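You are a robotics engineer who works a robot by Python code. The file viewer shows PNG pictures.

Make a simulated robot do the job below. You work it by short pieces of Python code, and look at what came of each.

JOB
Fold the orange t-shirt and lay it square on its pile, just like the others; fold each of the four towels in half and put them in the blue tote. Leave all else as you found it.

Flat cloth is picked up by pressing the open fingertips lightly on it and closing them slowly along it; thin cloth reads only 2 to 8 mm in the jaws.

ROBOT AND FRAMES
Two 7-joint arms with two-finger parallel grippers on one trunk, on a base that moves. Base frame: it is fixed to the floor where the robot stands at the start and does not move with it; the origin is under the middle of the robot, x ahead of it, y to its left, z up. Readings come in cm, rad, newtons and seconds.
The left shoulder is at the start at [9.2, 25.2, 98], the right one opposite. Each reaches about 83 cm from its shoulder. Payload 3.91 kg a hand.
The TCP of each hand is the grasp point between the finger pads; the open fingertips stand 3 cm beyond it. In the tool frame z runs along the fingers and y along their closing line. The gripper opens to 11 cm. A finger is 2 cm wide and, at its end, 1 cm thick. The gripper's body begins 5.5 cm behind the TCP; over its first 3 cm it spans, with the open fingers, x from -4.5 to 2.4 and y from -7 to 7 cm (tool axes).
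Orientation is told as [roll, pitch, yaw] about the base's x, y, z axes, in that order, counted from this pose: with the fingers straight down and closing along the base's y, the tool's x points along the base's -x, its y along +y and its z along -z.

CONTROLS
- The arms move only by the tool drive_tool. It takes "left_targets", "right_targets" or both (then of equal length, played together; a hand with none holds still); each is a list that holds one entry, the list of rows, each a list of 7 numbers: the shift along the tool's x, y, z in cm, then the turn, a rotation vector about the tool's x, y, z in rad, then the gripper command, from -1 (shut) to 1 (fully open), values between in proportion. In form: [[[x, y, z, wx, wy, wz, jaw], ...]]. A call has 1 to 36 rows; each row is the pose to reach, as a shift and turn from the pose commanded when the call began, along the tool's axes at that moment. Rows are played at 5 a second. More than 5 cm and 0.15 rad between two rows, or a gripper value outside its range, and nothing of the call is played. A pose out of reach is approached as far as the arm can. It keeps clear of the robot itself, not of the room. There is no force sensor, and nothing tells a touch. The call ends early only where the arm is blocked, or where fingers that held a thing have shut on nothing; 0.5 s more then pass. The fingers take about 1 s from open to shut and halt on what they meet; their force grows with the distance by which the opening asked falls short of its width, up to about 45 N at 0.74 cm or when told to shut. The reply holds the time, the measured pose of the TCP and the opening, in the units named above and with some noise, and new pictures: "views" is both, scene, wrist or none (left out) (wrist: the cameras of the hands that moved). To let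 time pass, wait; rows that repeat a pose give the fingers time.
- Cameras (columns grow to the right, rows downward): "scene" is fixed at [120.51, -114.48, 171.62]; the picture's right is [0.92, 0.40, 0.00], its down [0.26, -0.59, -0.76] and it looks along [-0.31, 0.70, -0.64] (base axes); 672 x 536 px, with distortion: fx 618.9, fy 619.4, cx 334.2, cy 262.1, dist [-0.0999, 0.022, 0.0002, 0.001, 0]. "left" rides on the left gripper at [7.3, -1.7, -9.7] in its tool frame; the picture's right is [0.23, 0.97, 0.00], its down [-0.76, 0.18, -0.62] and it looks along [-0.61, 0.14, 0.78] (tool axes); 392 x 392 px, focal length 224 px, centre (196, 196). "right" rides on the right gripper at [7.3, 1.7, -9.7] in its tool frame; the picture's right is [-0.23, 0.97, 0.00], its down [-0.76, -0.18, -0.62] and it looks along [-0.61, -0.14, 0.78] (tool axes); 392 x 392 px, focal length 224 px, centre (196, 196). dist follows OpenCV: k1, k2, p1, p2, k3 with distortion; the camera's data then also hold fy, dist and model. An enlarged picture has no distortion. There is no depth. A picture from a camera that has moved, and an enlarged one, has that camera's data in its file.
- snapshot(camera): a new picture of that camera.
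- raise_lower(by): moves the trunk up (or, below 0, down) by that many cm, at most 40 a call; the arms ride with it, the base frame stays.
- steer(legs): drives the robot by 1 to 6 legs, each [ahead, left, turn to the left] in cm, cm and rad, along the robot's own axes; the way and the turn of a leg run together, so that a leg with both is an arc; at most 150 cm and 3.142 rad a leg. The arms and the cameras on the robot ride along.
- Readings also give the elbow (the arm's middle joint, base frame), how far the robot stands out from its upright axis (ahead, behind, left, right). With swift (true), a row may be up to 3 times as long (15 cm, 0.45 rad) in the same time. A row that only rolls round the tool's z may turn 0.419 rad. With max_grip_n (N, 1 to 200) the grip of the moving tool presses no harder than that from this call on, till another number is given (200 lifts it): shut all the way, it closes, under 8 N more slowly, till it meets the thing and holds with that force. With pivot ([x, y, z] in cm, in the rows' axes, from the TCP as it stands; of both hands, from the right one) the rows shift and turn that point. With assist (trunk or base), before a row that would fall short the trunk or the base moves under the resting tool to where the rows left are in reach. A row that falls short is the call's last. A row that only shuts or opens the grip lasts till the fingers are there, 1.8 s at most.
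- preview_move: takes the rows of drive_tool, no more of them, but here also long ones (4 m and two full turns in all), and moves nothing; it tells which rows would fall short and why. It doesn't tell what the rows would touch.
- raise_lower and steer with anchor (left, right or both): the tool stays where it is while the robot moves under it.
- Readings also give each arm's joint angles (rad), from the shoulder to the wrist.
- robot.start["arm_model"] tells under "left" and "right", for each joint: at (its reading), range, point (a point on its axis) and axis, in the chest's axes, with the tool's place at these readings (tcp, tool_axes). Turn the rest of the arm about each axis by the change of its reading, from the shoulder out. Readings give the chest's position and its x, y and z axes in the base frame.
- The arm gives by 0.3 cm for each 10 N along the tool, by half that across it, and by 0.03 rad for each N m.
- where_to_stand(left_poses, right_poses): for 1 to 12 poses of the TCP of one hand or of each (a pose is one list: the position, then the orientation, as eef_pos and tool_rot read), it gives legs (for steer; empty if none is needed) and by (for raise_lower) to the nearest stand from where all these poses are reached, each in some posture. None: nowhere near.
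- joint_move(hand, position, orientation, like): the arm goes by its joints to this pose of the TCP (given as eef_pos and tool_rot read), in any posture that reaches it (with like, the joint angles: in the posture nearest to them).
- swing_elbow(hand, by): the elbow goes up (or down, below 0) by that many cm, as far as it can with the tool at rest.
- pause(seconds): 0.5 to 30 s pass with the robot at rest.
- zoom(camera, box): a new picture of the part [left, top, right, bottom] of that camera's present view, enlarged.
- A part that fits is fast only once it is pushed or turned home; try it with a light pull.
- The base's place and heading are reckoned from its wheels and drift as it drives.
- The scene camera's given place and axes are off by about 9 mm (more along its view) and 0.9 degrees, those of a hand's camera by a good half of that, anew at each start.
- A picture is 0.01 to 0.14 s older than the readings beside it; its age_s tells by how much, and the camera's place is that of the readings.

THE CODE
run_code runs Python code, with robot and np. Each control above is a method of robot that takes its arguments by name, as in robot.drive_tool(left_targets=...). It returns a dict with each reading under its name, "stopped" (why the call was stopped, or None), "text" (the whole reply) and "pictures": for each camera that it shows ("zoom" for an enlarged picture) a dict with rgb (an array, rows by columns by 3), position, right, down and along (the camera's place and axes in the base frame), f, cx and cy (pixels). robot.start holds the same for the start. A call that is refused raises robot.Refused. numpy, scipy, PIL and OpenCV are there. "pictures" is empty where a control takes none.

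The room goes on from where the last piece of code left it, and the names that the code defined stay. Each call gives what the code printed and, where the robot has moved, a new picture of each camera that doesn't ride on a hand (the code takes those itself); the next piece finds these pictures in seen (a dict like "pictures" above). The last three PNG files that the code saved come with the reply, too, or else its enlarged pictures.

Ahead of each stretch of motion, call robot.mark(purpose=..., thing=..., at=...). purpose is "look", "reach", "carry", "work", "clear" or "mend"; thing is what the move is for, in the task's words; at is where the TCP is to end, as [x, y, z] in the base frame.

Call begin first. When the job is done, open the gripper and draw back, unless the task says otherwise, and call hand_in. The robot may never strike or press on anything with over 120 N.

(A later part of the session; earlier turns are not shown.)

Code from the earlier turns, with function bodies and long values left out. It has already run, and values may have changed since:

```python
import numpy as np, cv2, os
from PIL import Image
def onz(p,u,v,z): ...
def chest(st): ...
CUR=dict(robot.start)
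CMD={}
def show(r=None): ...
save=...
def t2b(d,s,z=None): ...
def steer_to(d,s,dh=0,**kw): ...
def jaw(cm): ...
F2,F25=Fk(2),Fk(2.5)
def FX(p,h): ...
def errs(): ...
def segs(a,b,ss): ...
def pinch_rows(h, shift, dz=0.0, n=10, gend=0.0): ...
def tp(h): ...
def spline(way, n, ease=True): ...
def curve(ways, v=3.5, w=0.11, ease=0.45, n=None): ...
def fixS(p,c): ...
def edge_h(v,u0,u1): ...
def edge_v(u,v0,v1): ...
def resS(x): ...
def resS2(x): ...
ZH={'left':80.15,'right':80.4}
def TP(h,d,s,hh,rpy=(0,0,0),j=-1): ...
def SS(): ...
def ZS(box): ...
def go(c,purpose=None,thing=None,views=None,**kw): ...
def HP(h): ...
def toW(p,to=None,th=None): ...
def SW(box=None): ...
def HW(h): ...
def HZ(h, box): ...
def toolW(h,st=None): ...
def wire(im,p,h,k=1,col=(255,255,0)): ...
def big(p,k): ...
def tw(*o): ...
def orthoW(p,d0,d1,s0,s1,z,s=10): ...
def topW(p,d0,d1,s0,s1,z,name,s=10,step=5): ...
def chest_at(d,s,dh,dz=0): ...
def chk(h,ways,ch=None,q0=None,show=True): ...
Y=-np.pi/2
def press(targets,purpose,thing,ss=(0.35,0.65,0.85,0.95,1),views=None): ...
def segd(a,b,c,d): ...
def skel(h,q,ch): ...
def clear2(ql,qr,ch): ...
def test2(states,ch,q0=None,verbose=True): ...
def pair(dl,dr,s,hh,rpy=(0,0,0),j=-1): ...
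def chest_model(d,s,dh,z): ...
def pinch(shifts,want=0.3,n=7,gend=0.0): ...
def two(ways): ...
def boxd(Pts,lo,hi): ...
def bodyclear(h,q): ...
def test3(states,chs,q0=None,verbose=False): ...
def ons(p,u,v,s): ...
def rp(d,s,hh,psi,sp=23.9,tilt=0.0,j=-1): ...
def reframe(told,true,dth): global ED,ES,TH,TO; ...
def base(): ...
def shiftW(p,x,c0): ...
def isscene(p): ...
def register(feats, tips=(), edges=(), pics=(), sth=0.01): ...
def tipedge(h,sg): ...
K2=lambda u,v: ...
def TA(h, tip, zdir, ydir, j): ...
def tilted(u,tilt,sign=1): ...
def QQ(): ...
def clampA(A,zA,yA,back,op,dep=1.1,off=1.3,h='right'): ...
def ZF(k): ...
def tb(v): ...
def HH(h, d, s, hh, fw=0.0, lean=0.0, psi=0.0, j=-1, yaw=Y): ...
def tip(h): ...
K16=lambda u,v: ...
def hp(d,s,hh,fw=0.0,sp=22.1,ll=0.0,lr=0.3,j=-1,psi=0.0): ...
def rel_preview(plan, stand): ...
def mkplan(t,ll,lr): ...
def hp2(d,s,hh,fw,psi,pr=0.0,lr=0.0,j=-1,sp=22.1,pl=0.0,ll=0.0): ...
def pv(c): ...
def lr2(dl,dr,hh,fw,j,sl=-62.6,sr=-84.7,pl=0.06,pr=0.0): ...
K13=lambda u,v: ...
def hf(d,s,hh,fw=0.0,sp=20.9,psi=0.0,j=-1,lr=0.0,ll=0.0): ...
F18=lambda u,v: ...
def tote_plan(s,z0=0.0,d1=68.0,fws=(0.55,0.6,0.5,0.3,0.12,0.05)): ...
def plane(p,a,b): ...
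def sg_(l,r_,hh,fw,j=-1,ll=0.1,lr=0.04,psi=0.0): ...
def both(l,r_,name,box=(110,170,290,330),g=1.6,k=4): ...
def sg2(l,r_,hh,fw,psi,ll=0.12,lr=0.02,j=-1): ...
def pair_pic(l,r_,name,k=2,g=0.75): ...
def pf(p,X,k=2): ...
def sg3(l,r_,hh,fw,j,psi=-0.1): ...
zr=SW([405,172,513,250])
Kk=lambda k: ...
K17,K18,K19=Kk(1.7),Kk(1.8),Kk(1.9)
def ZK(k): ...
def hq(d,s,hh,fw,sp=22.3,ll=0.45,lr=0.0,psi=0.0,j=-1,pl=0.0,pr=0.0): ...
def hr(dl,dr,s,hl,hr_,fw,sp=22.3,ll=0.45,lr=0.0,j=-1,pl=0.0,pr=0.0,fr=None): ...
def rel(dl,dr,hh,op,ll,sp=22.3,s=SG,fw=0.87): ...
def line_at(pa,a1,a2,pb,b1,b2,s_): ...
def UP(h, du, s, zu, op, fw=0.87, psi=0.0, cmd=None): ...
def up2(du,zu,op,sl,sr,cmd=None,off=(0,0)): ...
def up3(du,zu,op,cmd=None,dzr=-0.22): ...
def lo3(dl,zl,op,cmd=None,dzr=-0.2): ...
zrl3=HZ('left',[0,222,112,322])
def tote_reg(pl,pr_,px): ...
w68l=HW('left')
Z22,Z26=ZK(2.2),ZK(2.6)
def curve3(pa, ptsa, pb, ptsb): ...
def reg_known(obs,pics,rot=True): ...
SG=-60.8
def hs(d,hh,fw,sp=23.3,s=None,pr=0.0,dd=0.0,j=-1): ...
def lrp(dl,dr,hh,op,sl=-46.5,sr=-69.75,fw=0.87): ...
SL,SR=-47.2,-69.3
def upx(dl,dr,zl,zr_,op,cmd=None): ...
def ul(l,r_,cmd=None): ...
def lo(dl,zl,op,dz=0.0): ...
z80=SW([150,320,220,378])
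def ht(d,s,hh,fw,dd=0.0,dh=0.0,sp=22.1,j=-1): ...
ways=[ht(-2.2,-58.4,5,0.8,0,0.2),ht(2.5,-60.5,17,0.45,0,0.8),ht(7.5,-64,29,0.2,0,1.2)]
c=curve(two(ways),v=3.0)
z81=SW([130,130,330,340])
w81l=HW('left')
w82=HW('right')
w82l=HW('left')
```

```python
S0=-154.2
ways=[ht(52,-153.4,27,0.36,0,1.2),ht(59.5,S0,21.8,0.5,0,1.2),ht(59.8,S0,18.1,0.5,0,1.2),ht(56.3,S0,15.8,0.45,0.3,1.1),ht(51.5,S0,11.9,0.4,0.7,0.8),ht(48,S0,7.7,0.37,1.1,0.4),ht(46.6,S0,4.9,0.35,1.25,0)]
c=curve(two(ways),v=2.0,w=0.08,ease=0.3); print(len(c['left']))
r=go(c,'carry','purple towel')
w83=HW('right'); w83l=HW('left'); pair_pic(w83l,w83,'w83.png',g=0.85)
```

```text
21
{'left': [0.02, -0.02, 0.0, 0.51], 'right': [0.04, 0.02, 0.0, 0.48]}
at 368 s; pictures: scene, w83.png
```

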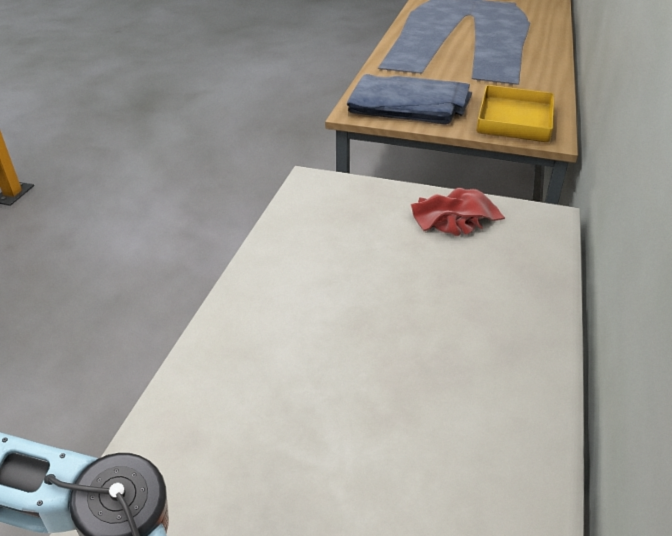

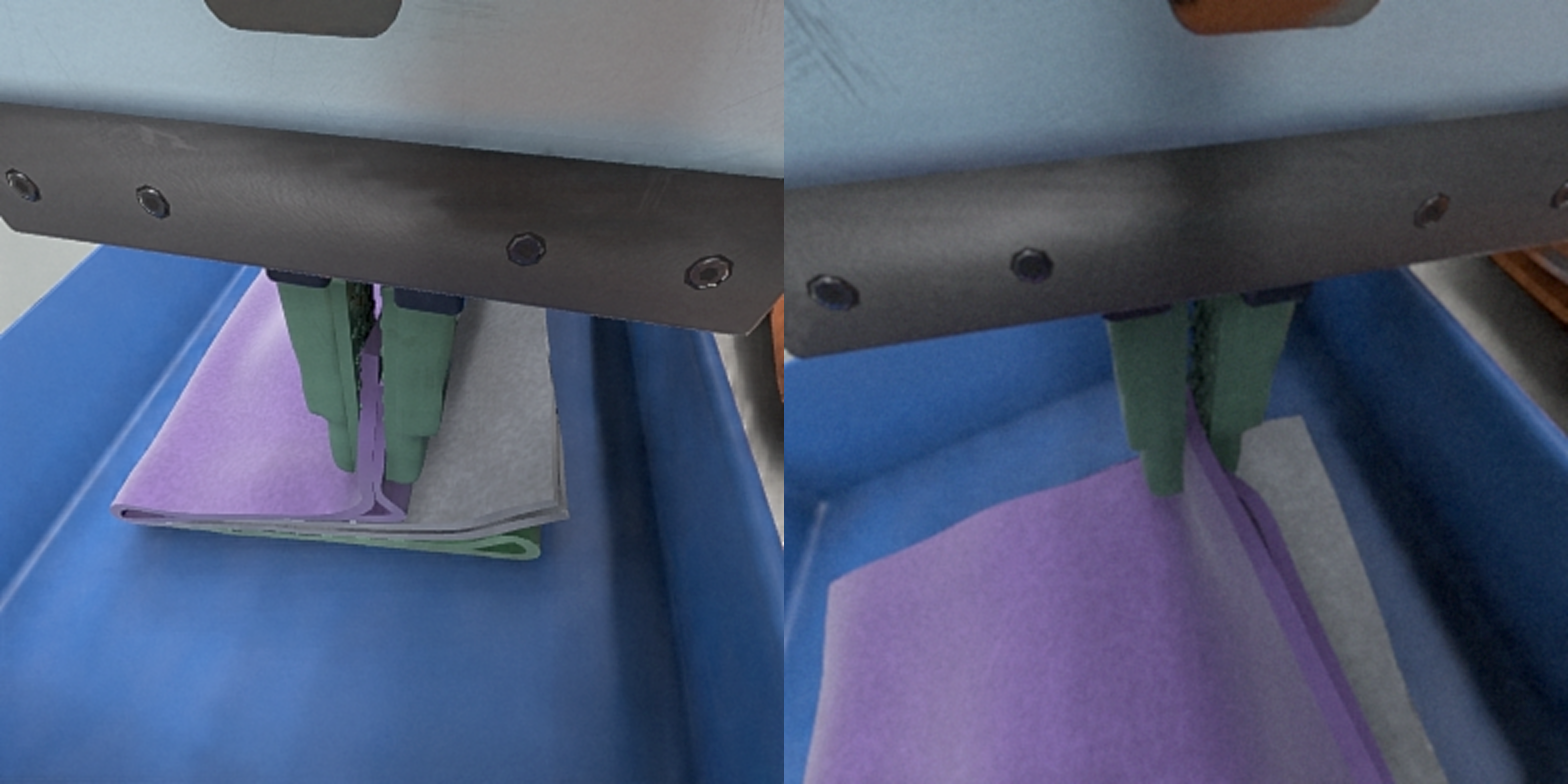

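```python
w0=(CMD['left'],CMD['right'])
w1=ht(45.4,S0,4.6,0.36,1.0); w2=ht(45.2,S0,4.7,0.34,0.9,j=jaw(1.6)); w3=ht(44.6,S0,5.3,0.32,0.7,j=jaw(1.8)); w4=ht(43.9,S0,7.2,0.3,0.4,j=jaw(1.8))
c={h:segs(w0[i],w1[i],(0.5,1))+[w2[i],w3[i],w4[i]] for i,h in enumerate(('left','right'))}
old=dict(CMD); CMD['left'],CMD['right']=w4
c2=curve(two([hf(43,S0,14,0.25,sp=22.5,j=jaw(2.4)),hf(42,-152,23,0.2,sp=24,j=jaw(3.6))]),v=3.6,ease=0.3); CMD.update(old)
c={h:c[h]+c2[h] for h in c}
r=go(c,'clear','purple towel')
w84=HW('right'); w84l=HW('left'); pair_pic(w84l,w84,'w84.png',g=0.85)
za=HZ('left',[100,255,260,335]); save(za,'za.png',2.6)
```

```text
{'left': [0.03, -0.0, -0.03, 3.6], 'right': [0.06, -0.03, -0.01, 3.57]}
at 370 s; pictures: scene, w84.png, za.png
```

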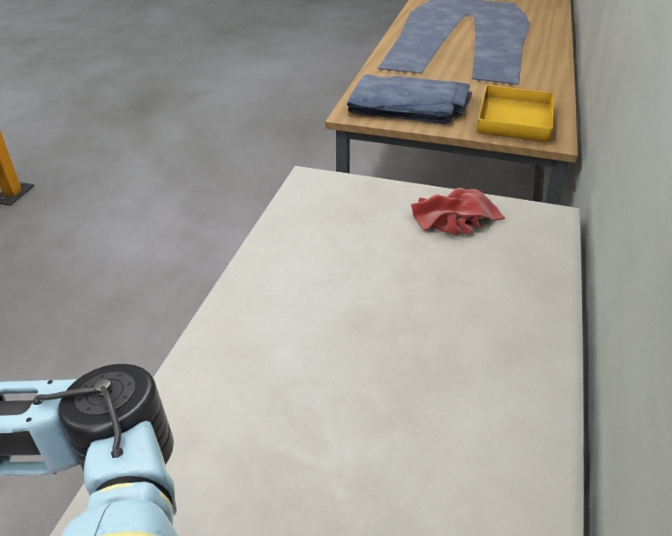

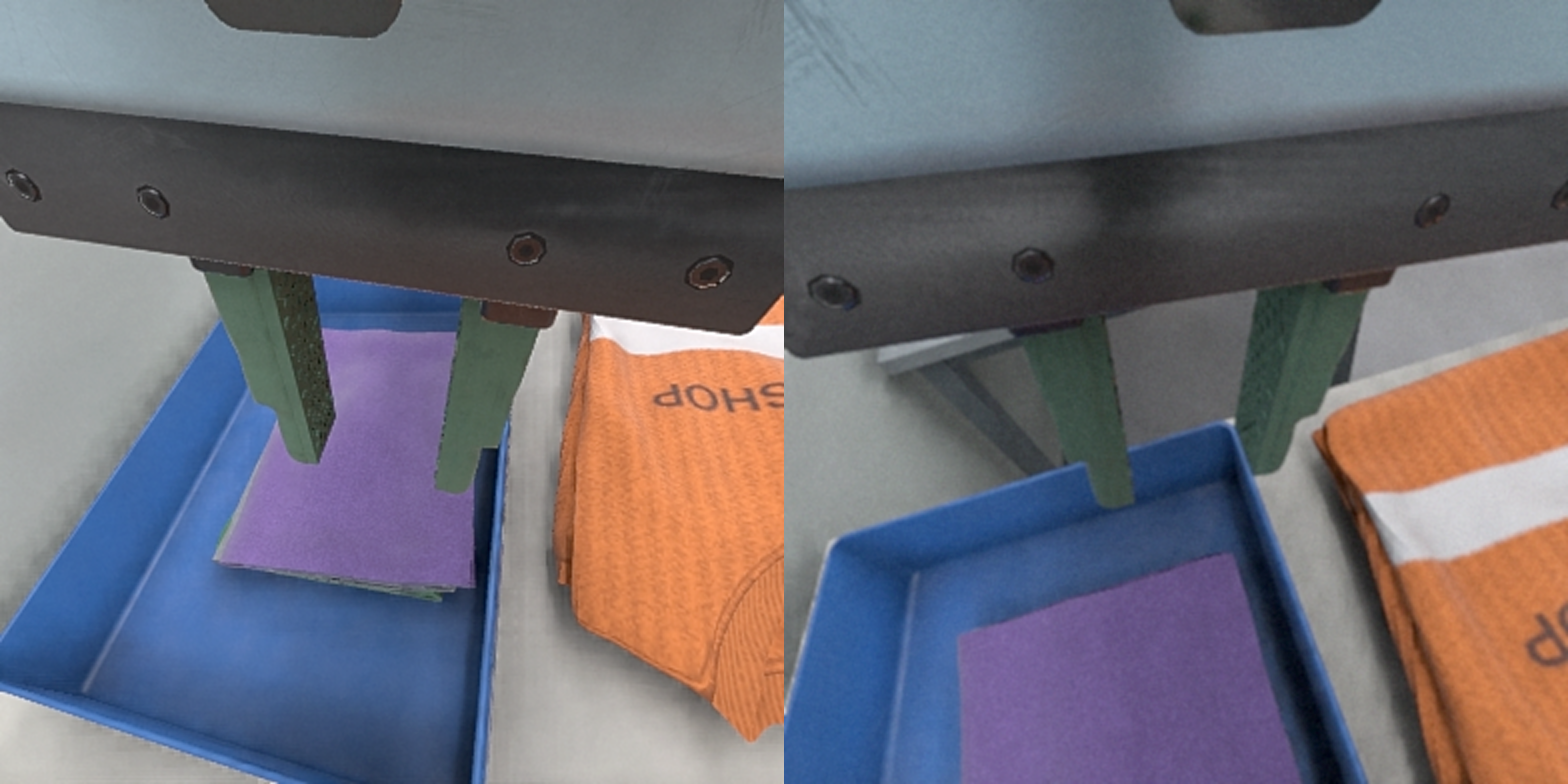

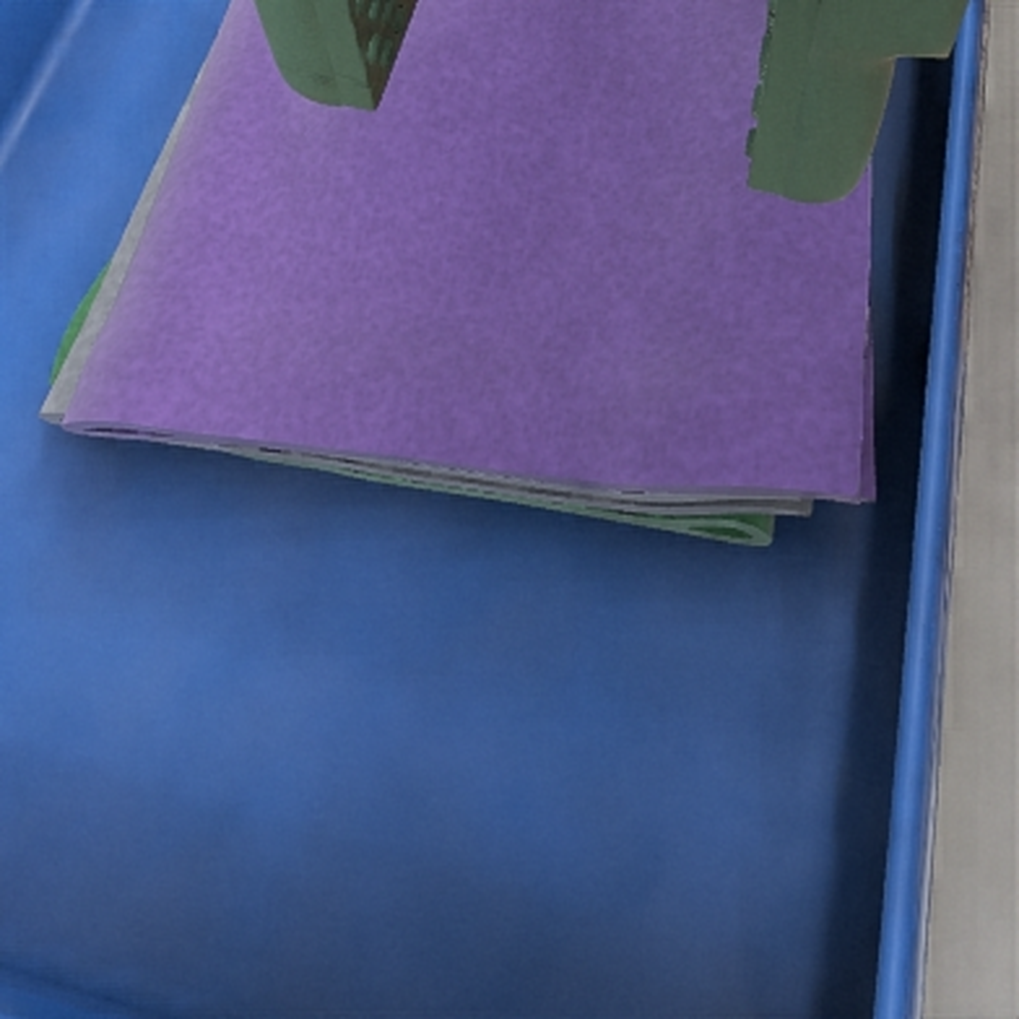

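```python
for n,uv,z in[('C2',(1114,558),80.4),('short',(1040,571),80.4),('short',(980,580),80.4),('long',(1070,510),80.4),('long',(1020,432),80.6),('C1',(205,697),80.5),('short',(245,685),80.6),('long',(155,625),80.45),('long',(107,555),80.45)]: print(n,onz(zr,*K18(*uv),z))
print(curve3(zrl3,[Z22(*u) for u in[(740,198),(700,202),(650,197),(600,191)]],zr,[K18(*u) for u in[(205,697),(250,682),(300,635),(370,550),(440,505),(510,497),(640,528)]]))
def RP(h,d,s,hh,nang,pitch,lean,j):
    # closing axis y along the outward normal (angle nang); pitch about it (fingers away from the robot); lean>0 lowers the outer finger
    n=np.array([np.cos(nang),np.sin(nang),0]); e=np.array([-n[1],n[0],0]); e=e if e[0]>0 else -e
    z=np.array([0,0,-1.0])*np.cos(pitch)+e*np.sin(pitch); y=n*np.cos(lean)+np.array([0,0,-1.0])*np.sin(lean)
    z=z-y*(y@z); return TA(h,(d,s,ZH[h]+hh),z,y,j)
for bs in(-25,-27):
  for bd in(-13.5,-15.5):
    for pl_,pr_ in[(0.35,0.25),(0.45,0.3)]:
        st=[(RP('left',52,-10,14,-0.8,0.3,0,0),RP('right',39,-28,14,-0.6,0.2,0,0)),(RP('left',58.6,-3.7,0.4,-1.4,pl_,0.08,jaw(3.5)),RP('right',41,-15,0.3,-1.2,pr_,0.08,jaw(3.5)))]
        t_=test3(st,chest_model(bd,bs,0,118.5),QQ()); print(bd,bs,pl_,pr_,np.round(t_[:4],2),t_[4]['left'],t_[4]['right'])
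```

```text
C2 [59.33 -5.25 80.4 ]
short [57.72 -6.25 80.4 ]
short [56.42 -7.   80.4 ]
long [58.18 -3.54 80.4 ]
long [56.76 -0.85 80.6 ]
C1 [ 40.02 -16.58  80.5 ]
short [ 40.83 -16.01  80.6 ]
long [ 38.41 -14.05  80.45]
long [ 36.82 -11.59  80.45]
[[ 40.77 -16.12  80.67   0.  ]
 [ 41.49 -15.56  81.29   0.01]
 [ 42.27 -15.04  82.37   0.01]
 [ 42.98 -14.53  83.5    0.01]]
-13.5 -25 0.35 0.25 [ 0.    2.17 13.89  0.23] [ 1.74  0.22 -1.71  0.68  1.27 -1.06 -2.38] [ 1.93 -0.12 -2.06  1.15 -1.57  0.89  0.96]
-13.5 -25 0.45 0.3 [ 0.    1.14 14.02  0.3 ] [ 1.75  0.29 -1.77  0.86  1.15 -1.   -2.2 ] [ 1.93 -0.1  -2.07  1.2  -1.66  0.86  1.05]
-15.5 -25 0.35 0.25 [ 0.    1.43 13.83 -0.18] [ 1.71  0.02 -1.66  0.27  1.34 -1.03 -2.63] [ 1.9  -0.14 -2.06  1.03 -1.52  0.9   0.86]
-15.5 -25 0.45 0.3 [ 0.    1.14 13.97  0.2 ] [ 1.73  0.19 -1.74  0.65  1.2  -0.97 -2.34] [ 1.91 -0.12 -2.07  1.1  -1.6   0.86  0.95]
-13.5 -27 0.35 0.25 [ 0.    2.17 13.5   0.23] [ 1.74  0.26 -1.71  0.71  1.27 -1.06 -2.4 ] [ 1.91 -0.17 -2.05  1.07 -1.55  0.91  0.94]
-13.5 -27 0.45 0.3 [ 0.    1.14 13.62  0.25] [ 1.75  0.33 -1.76  0.88  1.15 -0.99 -2.23] [ 1.91 -0.15 -2.06  1.13 -1.64  0.88  1.03]
-15.5 -27 0.35 0.25 [ 0.    1.59 13.43 -0.09] [ 1.72  0.1  -1.66  0.36  1.34 -1.02 -2.61] [ 1.88 -0.2  -2.04  0.94 -1.5   0.92  0.83]
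-15.5 -27 0.45 0.3 [ 0.    1.14 13.57  0.22] [ 1.73  0.24 -1.73  0.68  1.2  -0.96 -2.36] [ 1.89 -0.18 -2.05  1.02 -1.58  0.88  0.92]
at 370 s; pictures: none, as the robot has not moved
```

```python
for bs in(-26,-29):
  for bd in(-13.5,-15.5):
    for pl_,pr_ in[(0.35,0.25),(0.45,0.3),(0.5,0.35)]:
        st=[(RP('left',52,-10,14,-0.6,0.3,0,0),RP('right',39,-28,14,-0.5,0.2,0,0)),(RP('left',58,-4.4,0.4,-1.02,pl_,0.08,jaw(3.5)),RP('right',40.4,-14.6,0.3,-0.98,pr_,0.08,jaw(3.5)))]
        t_=test3(st,chest_model(bd,bs,0,118.5),QQ()); print(bd,bs,pl_,pr_,np.round(t_[:4],2),t_[4]['left'],t_[4]['right'])
```

```text
-13.5 -26 0.35 0.25 [ 0.   -0.03 13.83  0.05] [ 1.73  0.09 -1.73  0.5   1.26 -1.17 -2.07] [ 1.91 -0.13 -2.05  1.11 -1.5   0.88  0.69]
-13.5 -26 0.45 0.3 [ 0.   -1.24 13.98  0.24] [ 1.75  0.16 -1.79  0.69  1.15 -1.14 -1.88] [ 1.92 -0.11 -2.07  1.17 -1.57  0.82  0.77]
-13.5 -26 0.5 0.35 [ 0.   -1.69 14.17  0.31] [ 1.75  0.18 -1.82  0.76  1.09 -1.13 -1.81] [ 1.93 -0.09 -2.08  1.23 -1.66  0.78  0.86]
-15.5 -26 0.35 0.25 [ 1.27 -1.68 13.77 -0.33] [ 1.71 -0.08 -1.69  0.12  1.31 -1.11 -2.28] [ 1.89 -0.16 -2.04  0.99 -1.45  0.89  0.59]
-15.5 -26 0.45 0.3 [ 0.   -1.67 13.94 -0.12] [ 1.71 -0.   -1.75  0.33  1.21 -1.08 -2.1 ] [ 1.9  -0.13 -2.06  1.07 -1.52  0.84  0.66]
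-15.5 -26 0.5 0.35 [ 0.   -2.03 14.11  0.04] [ 1.73  0.07 -1.79  0.49  1.14 -1.08 -1.96] [ 1.91 -0.11 -2.07  1.13 -1.59  0.78  0.75]
-13.5 -29 0.35 0.25 [ 0.   -0.05 13.27  0.11] [ 1.74  0.17 -1.72  0.56  1.25 -1.16 -2.08] [ 1.88 -0.22 -2.03  0.98 -1.48  0.91  0.65]
-13.5 -29 0.45 0.3 [ 0.   -1.28 13.42  0.2 ] [ 1.75  0.24 -1.78  0.74  1.14 -1.13 -1.9 ] [ 1.89 -0.2  -2.04  1.05 -1.55  0.85  0.73]
-13.5 -29 0.5 0.35 [ 0.   -1.73 13.56  0.23] [ 1.75  0.26 -1.81  0.81  1.08 -1.12 -1.83] [ 1.9  -0.17 -2.06  1.12 -1.63  0.81  0.82]
-15.5 -29 0.35 0.25 [ 1.02 -0.93 13.12 -0.13] [ 1.72  0.06 -1.71  0.32  1.29 -1.12 -2.22] [ 1.85 -0.26 -2.02  0.85 -1.43  0.93  0.54]
-15.5 -29 0.45 0.3 [ 0.   -1.61 13.36  0.  ] [ 1.72  0.1  -1.75  0.45  1.19 -1.08 -2.07] [ 1.87 -0.22 -2.03  0.93 -1.49  0.87  0.62]
-15.5 -29 0.5 0.35 [ 0.   -2.03 13.53  0.12] [ 1.73  0.15 -1.79  0.57  1.13 -1.07 -1.96] [ 1.88 -0.2  -2.05  1.01 -1.57  0.81  0.71]
at 370 s; pictures: none, as the robot has not moved
```

```python
ch=chest_model(-14.5,-27,0,118.5)
for nl,pl_,nr,pr_ in[(-1.02,0.4,-0.98,0.3),(-1.3,0.38,-0.98,0.3),(-1.5,0.35,-0.98,0.3),(-1.5,0.35,-0.98,0.45),(-1.3,0.38,-0.98,0.5),(-1.3,0.38,-0.7,0.4),(-1.3,0.38,-1.4,0.4),(-1.5,0.35,-1.5,0.4)]:
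    st=[(RP('left',52,-10,14,-0.6,0.3,0,0),RP('right',39,-32,14,-0.5,0.2,0,0)),(RP('left',58,-4.4,0.4,nl,pl_,0.08,jaw(3.5)),RP('right',40.4,-14.6,0.3,nr,pr_,0.08,jaw(3.5)))]
    t_=test3(st,ch,QQ()); q=t_[4]; print(nl,pl_,nr,pr_,np.round(t_[:4],2),'end clear %.1f'%clear2(q['left'],q['right'],ch))
```

```text
-1.02 0.4 -0.98 0.3 [ 0.   -0.67 13.8   0.01] end clear -0.7
-1.3 0.38 -0.98 0.3 [ 0.    0.48 13.8   0.22] end clear 0.5
-1.5 0.35 -0.98 0.3 [ 0.    1.71 13.81  0.24] end clear 1.7
-1.5 0.35 -0.98 0.45 [ 0.    3.32 14.45  0.24] end clear 3.3
-1.3 0.38 -0.98 0.5 [ 0.    2.72 14.69  0.22] end clear 2.7
-1.3 0.38 -0.7 0.4 [ 0.    1.12 14.64  0.22] end clear 1.1
-1.3 0.38 -1.4 0.4 [ 0.    2.29 13.61  0.22] end clear 2.3
-1.5 0.35 -1.5 0.4 [ 0.    3.59 13.46  0.21] end clear 3.6
at 370 s; pictures: none, as the robot has not moved
```

```python
robot.mark(purpose='reach',thing='red towel',at=list(map(float,t2b(40.5,-44.6,106))))
r=steer_to(-15.3,-29.5,0)
sc=SW(); im=big(sc,2); wire(im,sc,'left',2); wire(im,sc,'right',2); Image.fromarray(im[100:620,500:1200]).save('sc.png')
w85=HW('right'); w85l=HW('left'); pair_pic(w85l,w85,'w85.png',g=1)
```

```text
base in table frame [-16.38 -30.13] 0.015842111230747025
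at 381 s; pictures: scene, sc.png, w85.png
```

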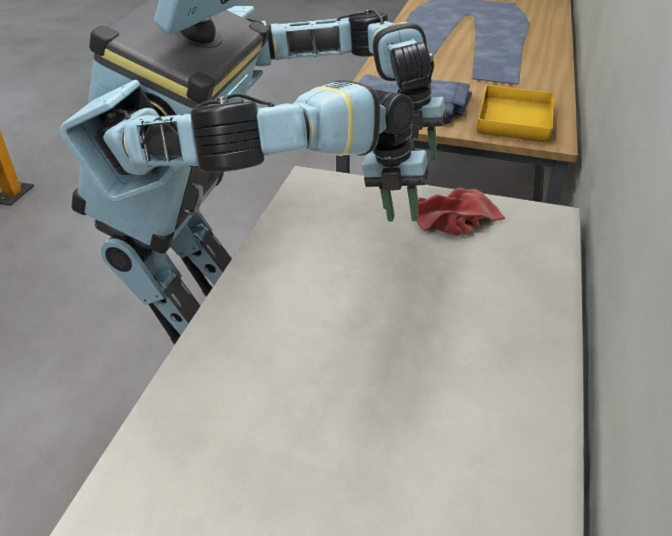

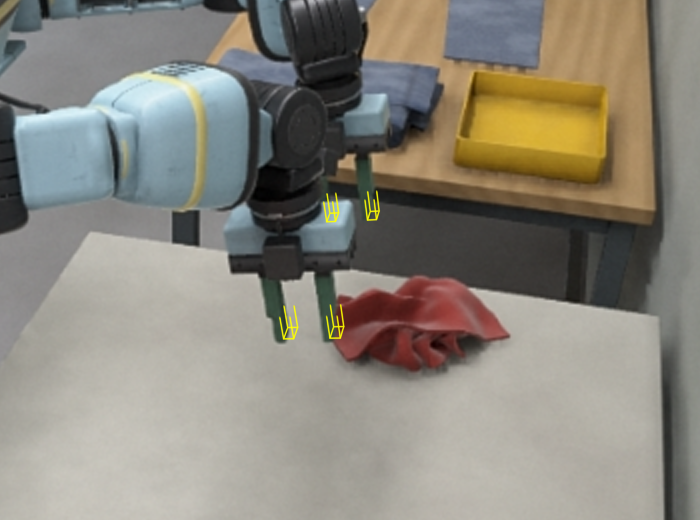

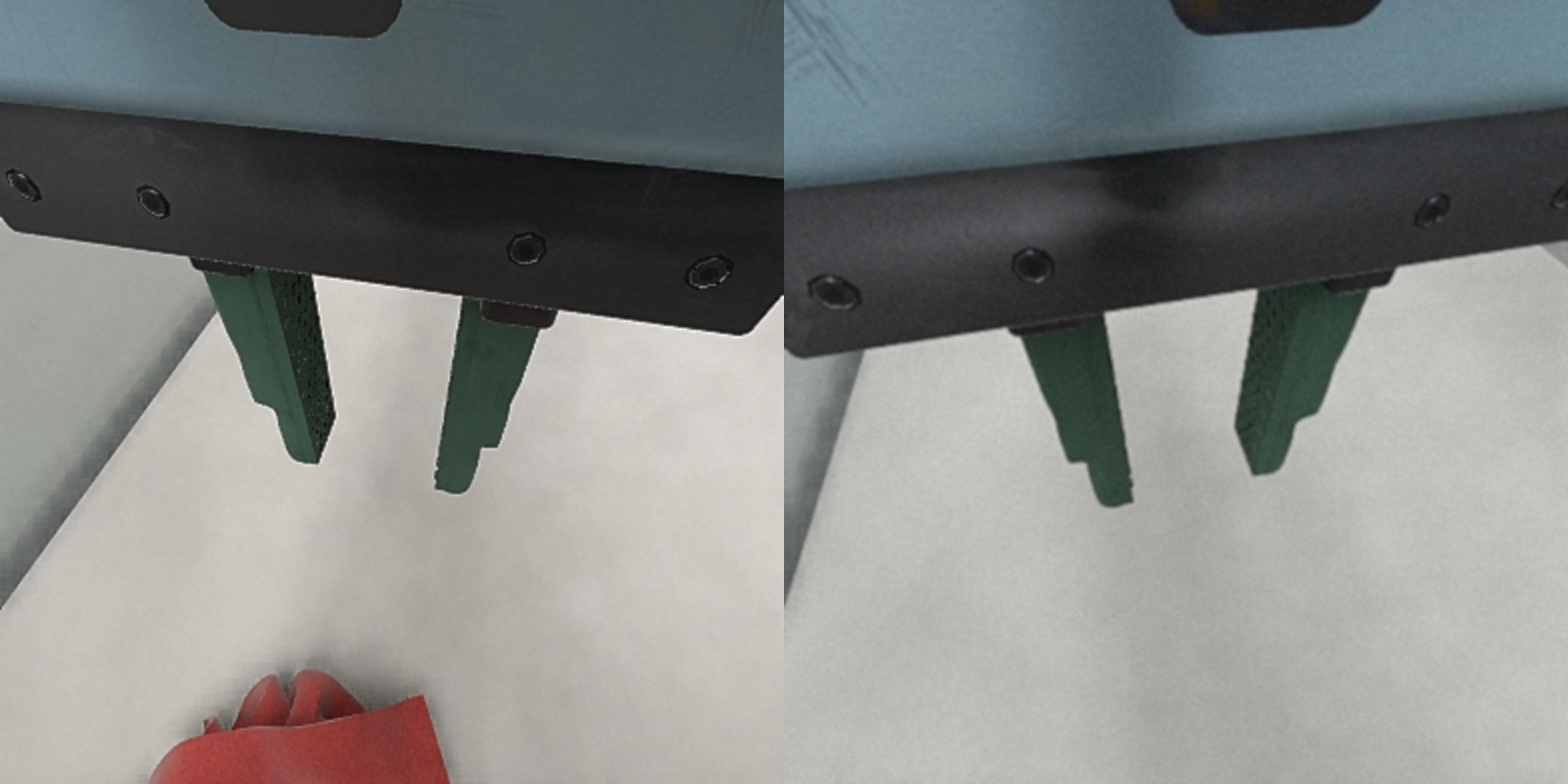

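```python
print(Y,SG,SL,SR,S0)
show()
print(tip('left'),tip('right'))
```

```text
-1.5707963267948966 -60.8 -47.2 -69.3 -154.2
left [ 90.66   4.91 106.01] [ 0.2   0.   -1.43] gap 3.6 err [0. 0. 0.] q [ 2.02  0.4  -1.46  1.57  1.45 -1.62 -0.42] elb [ 68.61  28.82 120.39]
right [ 94.09 -18.82 106.35] [ 0.2  -0.   -1.43] gap 3.57 err [0. 0. 0.] q [ 2.41  0.53 -1.99  1.66 -1.37  1.27 -0.51] elb [ 75.59 -45.99 130.  ]
t 380.5 base [36.98, -11.71, 0.146] chest [40.59, -11.11, 118.72] stopped None
[ 39.61 -20.61 103.07] [ 39.93 -44.59 103.41]
at 381 s; pictures: none, as the robot has not moved
```

```python
wl=HW('left'); wr=HW('right')
pair_pic(wl,wr,'pair.png')
sc=SW()
save(sc,'sc.png',2,flip=False)
```

```text
at 381 s; pictures: pair.png, sc.png
```

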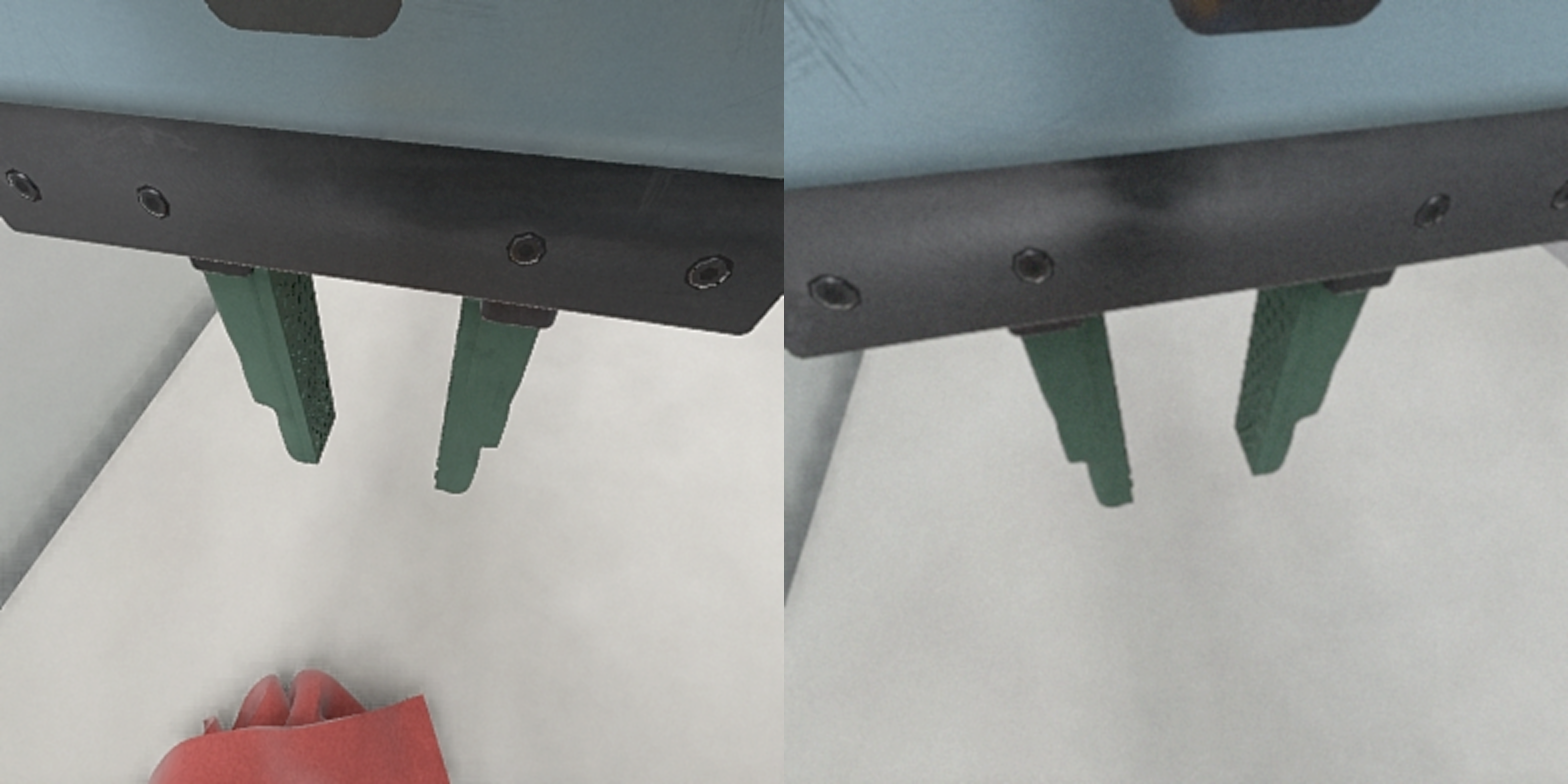

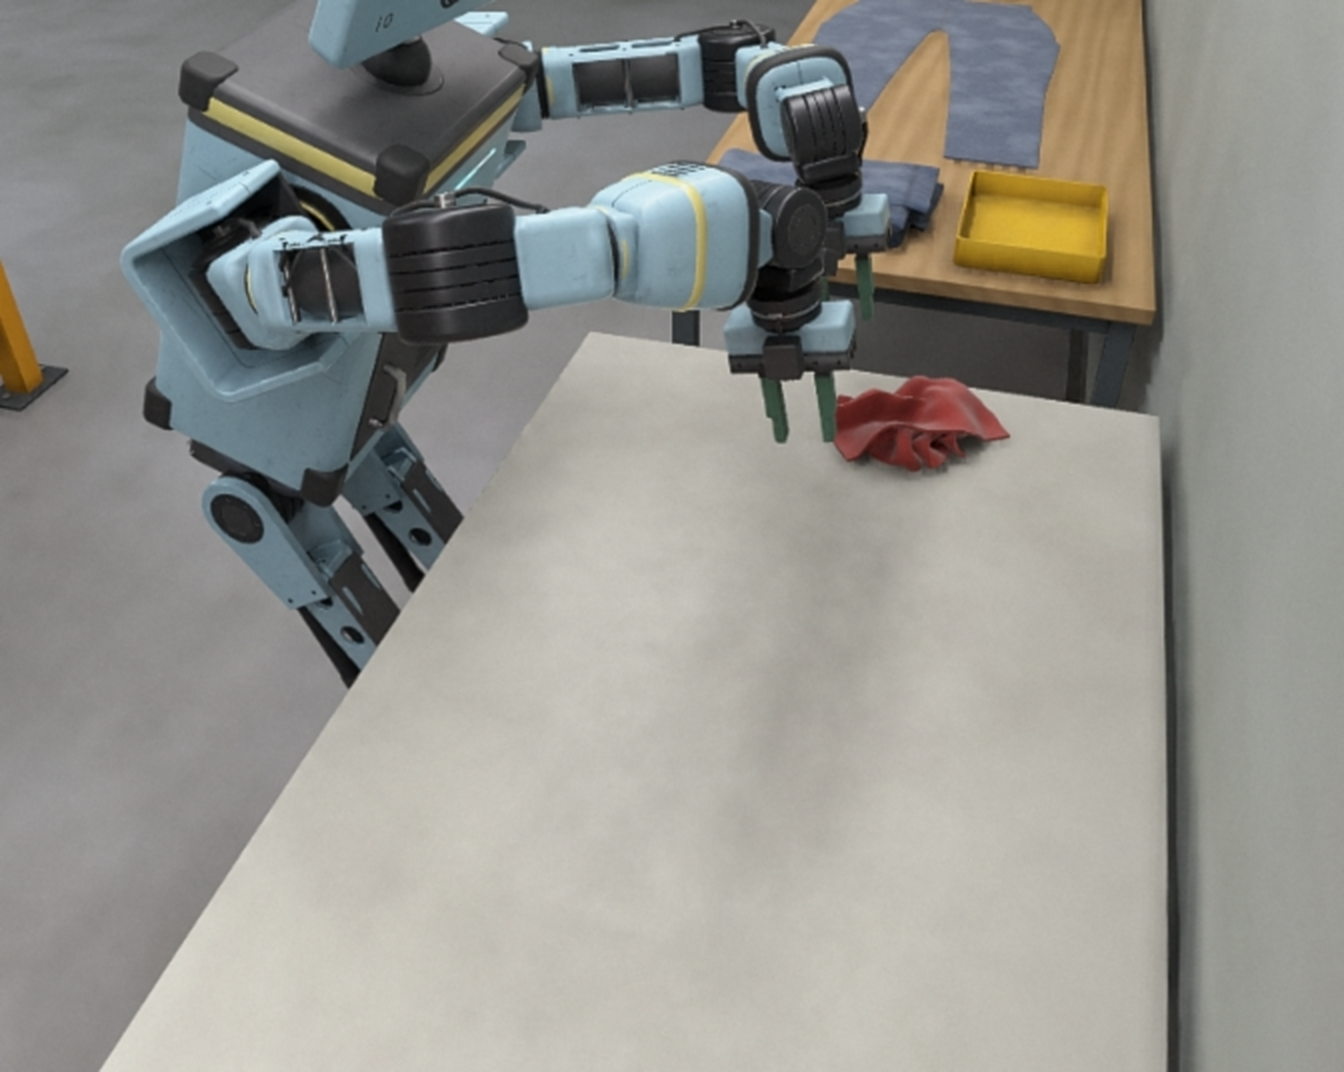

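```python
print(onz(wl,*F2(423,695),80.6))
reg_known([(wl,*F2(423,695),np.array([40.02,-16.58,80.6]))],[wl,wr],rot=False)
print(base(),tip('left'),tip('right'))
zr2=SW([400,165,520,260])
print(zr2['rgb'].shape)
save(zr2,'zr.png',2,flip=False)
z=HZ('left',[60,300,240,392]); print(z['rgb'].shape); save(z,'zl.png',3)
topW(zr2,30,70,-30,10,80.6,'top.png',s=20)
```

```text
[ 40.57 -16.27  80.6 ]
shift [-0.55 -0.31] rot 0.000 res [[0.0, 0.0]]
[-16.92 -30.44   0.02] [ 39.06 -20.92 103.07] [ 39.38 -44.9  103.41]
(538, 672, 3)
(392, 392, 3)
at 381 s; pictures: zr.png, zl.png, top.png
```

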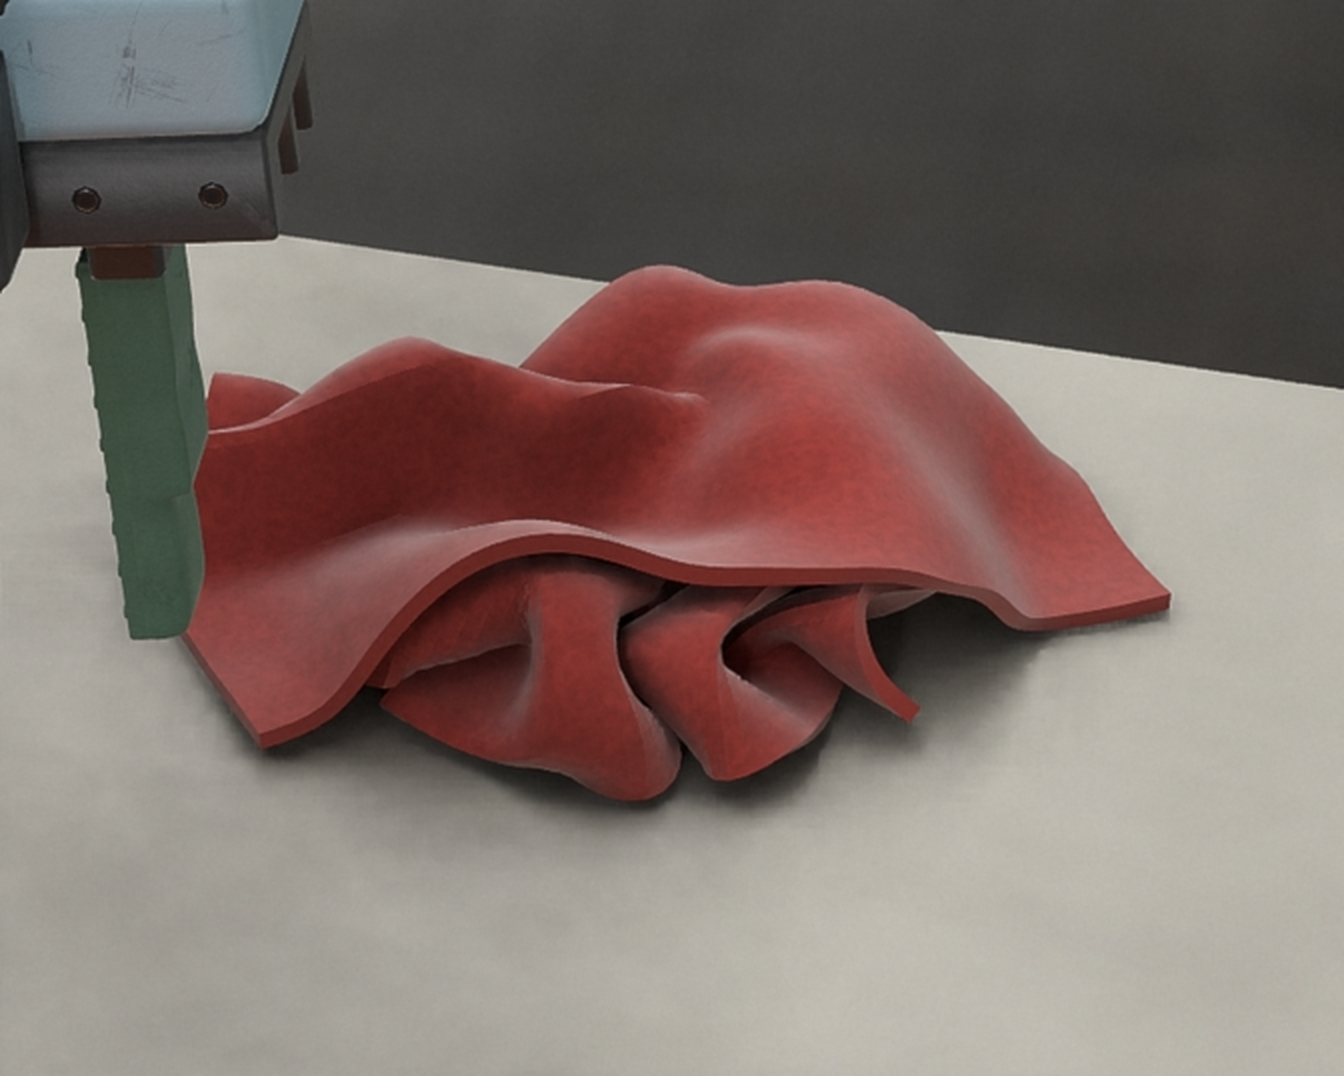

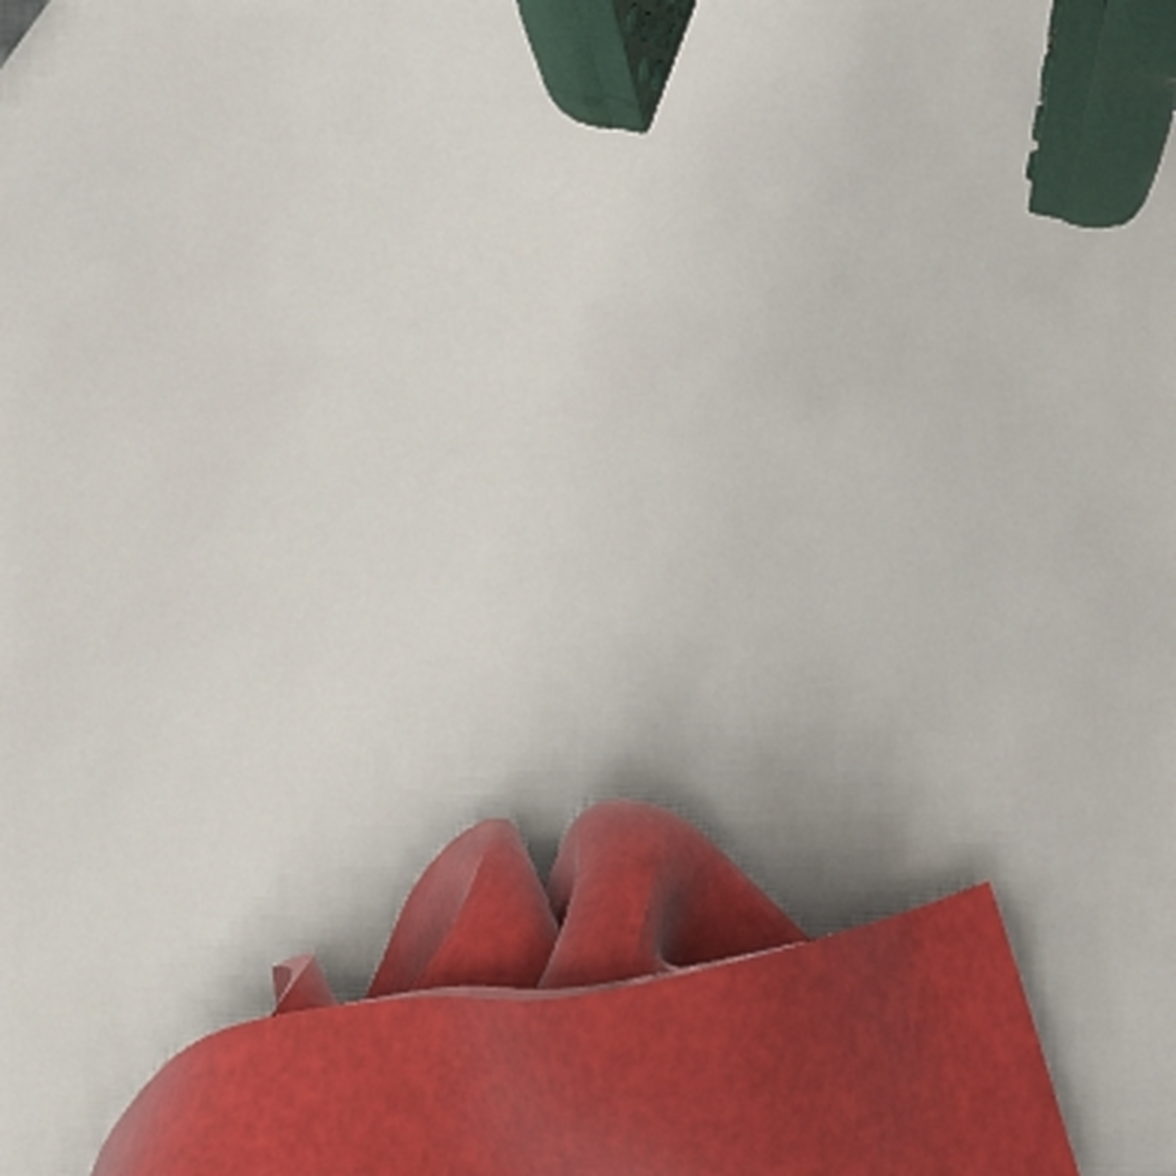

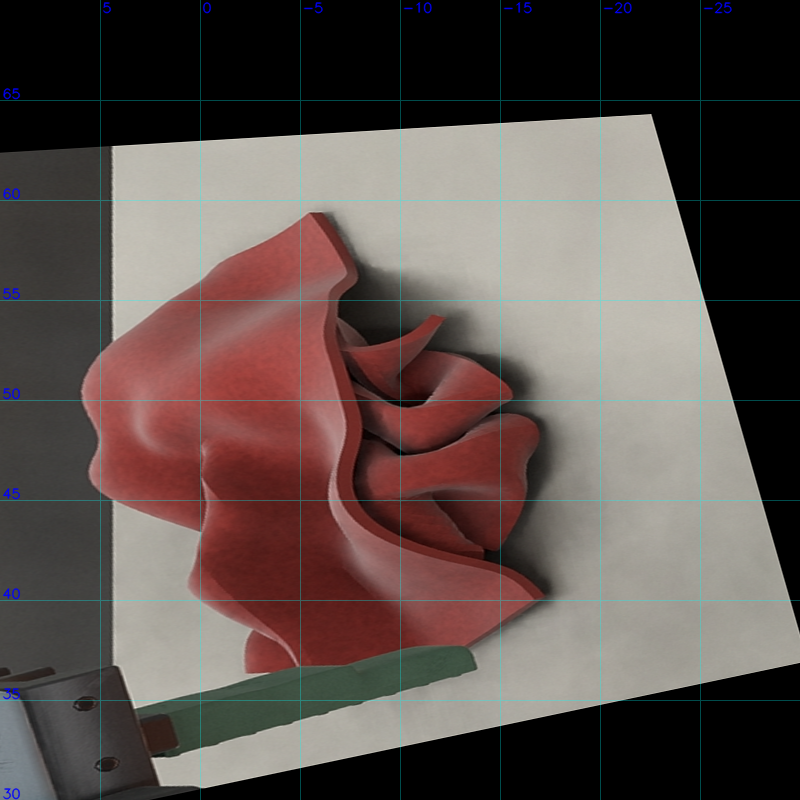

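```python
C1=np.array([40.02,-16.58]); nang=-0.98
n_=np.array([np.cos(nang),np.sin(nang)]); e_=np.array([-n_[1],n_[0]])
P1=C1+1.25*e_-(1.75-0.38)*n_
print(P1)
Lw=RP('left',46,4,20,-0.98,0.25,0.0,jaw(3.5))
Rh=RP('right',P1[0]-0.8,P1[1]-0.6,4.0,nang,0.3,0.08,jaw(3.5))
Rp=RP('right',P1[0],P1[1],0.05,nang,0.3,0.08,jaw(3.5))
for Lw in [RP('left',46,4,20,-0.98,0.25,0.0,jaw(3.5)),RP('left',44,8,20,-0.8,0.2,0.0,jaw(3.5)),RP('left',45,10,20,-0.98,0.15,0.0,jaw(3.5))]:
    Rm_=RP('right',37.5,-26,14,-0.6,0.2,0.05,jaw(3.5))
    Lm=segs(CMD['left'],Lw,[0.65])[0]
    print(test3([(CMD['left'],CMD['right']),(Lm,Rm_),(Lw,Rh),(Lw,Rp)],chest(CUR),QQ(),True)[:4])
```

```text
[ 40.3  -14.75]
0 err 0.00 clear 8.5 body 18.5 [ 2.03  0.4  -1.47  1.57  1.45 -1.62 -0.42] [ 2.41  0.53 -1.99  1.66 -1.37  1.27 -0.51]
1 err 0.00 clear 8.1 body 15.3 [ 2.04  0.65 -1.55  1.47  1.43 -1.58 -1.41] [ 2.18  0.13 -1.96  1.38 -1.27  1.07  0.21]
2 err 0.00 clear 9.0 body 12.8 [ 2.04  0.74 -1.59  1.35  1.39 -1.52 -1.96] [ 1.95 -0.2  -2.03  0.99 -1.44  0.89  0.65]
3 err 0.00 clear 12.9 body 13.3 [ 2.04  0.74 -1.59  1.35  1.39 -1.52 -1.96] [ 1.82 -0.26 -2.01  0.82 -1.49  0.89  0.56]
(np.float64(0.00019008164155155432), np.float64(8.137518575249127), np.float64(12.82595475881035), np.float64(0.14429820928926163))
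0 err 0.00 clear 8.5 body 18.5 [ 2.03  0.4  -1.47  1.57  1.45 -1.62 -0.42] [ 2.41  0.53 -1.99  1.66 -1.37  1.27 -0.51]
1 err 0.00 clear 9.1 body 15.3 [ 2.04  0.71 -1.54  1.49  1.46 -1.6  -1.33] [ 2.18  0.13 -1.96  1.38 -1.27  1.07  0.21]
2 err 0.00 clear 12.4 body 12.8 [ 2.04  0.81 -1.58  1.35  1.42 -1.57 -1.86] [ 1.95 -0.2  -2.03  0.99 -1.44  0.89  0.65]
3 err 0.00 clear 16.1 body 13.3 [ 2.04  0.81 -1.58  1.35  1.42 -1.57 -1.86] [ 1.82 -0.26 -2.01  0.82 -1.49  0.89  0.56]
(np.float64(0.00019008164155155432), np.float64(8.462901920847326), np.float64(12.82595475881035), np.float64(0.14429820928926163))
0 err 0.00 clear 8.5 body 18.5 [ 2.03  0.4  -1.47  1.57  1.45 -1.62 -0.42] [ 2.41  0.53 -1.99  1.66 -1.37  1.27 -0.51]
1 err 0.00 clear 9.7 body 15.3 [ 2.02  0.73 -1.52  1.45  1.48 -1.59 -1.52] [ 2.18  0.13 -1.96  1.38 -1.27  1.07  0.21]
2 err 0.00 clear 14.0 body 12.8 [ 2.02  0.8  -1.55  1.22  1.46 -1.56 -2.16] [ 1.95 -0.2  -2.03  0.99 -1.44  0.89  0.65]
3 err 0.00 clear 17.8 body 13.3 [ 2.02  0.8  -1.55  1.22  1.46 -1.56 -2.16] [ 1.82 -0.26 -2.01  0.82 -1.49  0.89  0.56]
(np.float64(0.00019008164155155432), np.float64(8.462901920847326), np.float64(12.82595475881035), np.float64(0.14429820928926163))
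at 381 s; pictures: none, as the robot has not moved
```

```python
Lw=RP('left',46,4,19,-0.95,0.22,0.0,jaw(3.5))
Lm=segs(CMD['left'],Lw,[0.65])[0]
Rh=RP('right',P1[0]-0.6,P1[1]-0.6,3.6,nang,0.3,0.08,jaw(3.5))
Rm_=RP('right',38.3,-25,13.5,-0.62,0.25,0.05,jaw(3.5))
c=curve(two([(Lm,Rm_),(Lw,Rh)]),v=3.6)
r=go(c,'reach','red towel')
show()
w86l=HW('left'); w86r=HW('right'); pair_pic(w86l,w86r,'pair.png')
z86=SW([400,165,520,260]); im=big(z86,2).copy(); wire(im,z86,'right',2); Image.fromarray(im).save('zr.png')
```

```text
{'left': [0.04, 0.01, 0.06, 3.6], 'right': [-0.03, -0.05, 0.0, 3.57]}
left [ 94.46  30.17 102.14] [ 0.    0.22 -2.39] gap 3.6 err [0.04 0.01 0.06] q [ 1.98  0.72 -1.53  1.31  1.37 -1.55 -1.96] elb [ 62.32  37.59 118.82]
right [90.62  9.79 86.86] [-0.09  0.3  -2.44] gap 3.57 err [-0.02 -0.05  0.  ] q [ 1.94 -0.21 -2.05  0.97 -1.42  0.88  0.63] elb [ 76.29 -21.6  116.09]
t 383.3 base [36.98, -11.72, 0.146] chest [40.58, -11.17, 118.8] stopped None
at 383 s; pictures: scene, pair.png, zr.png
```

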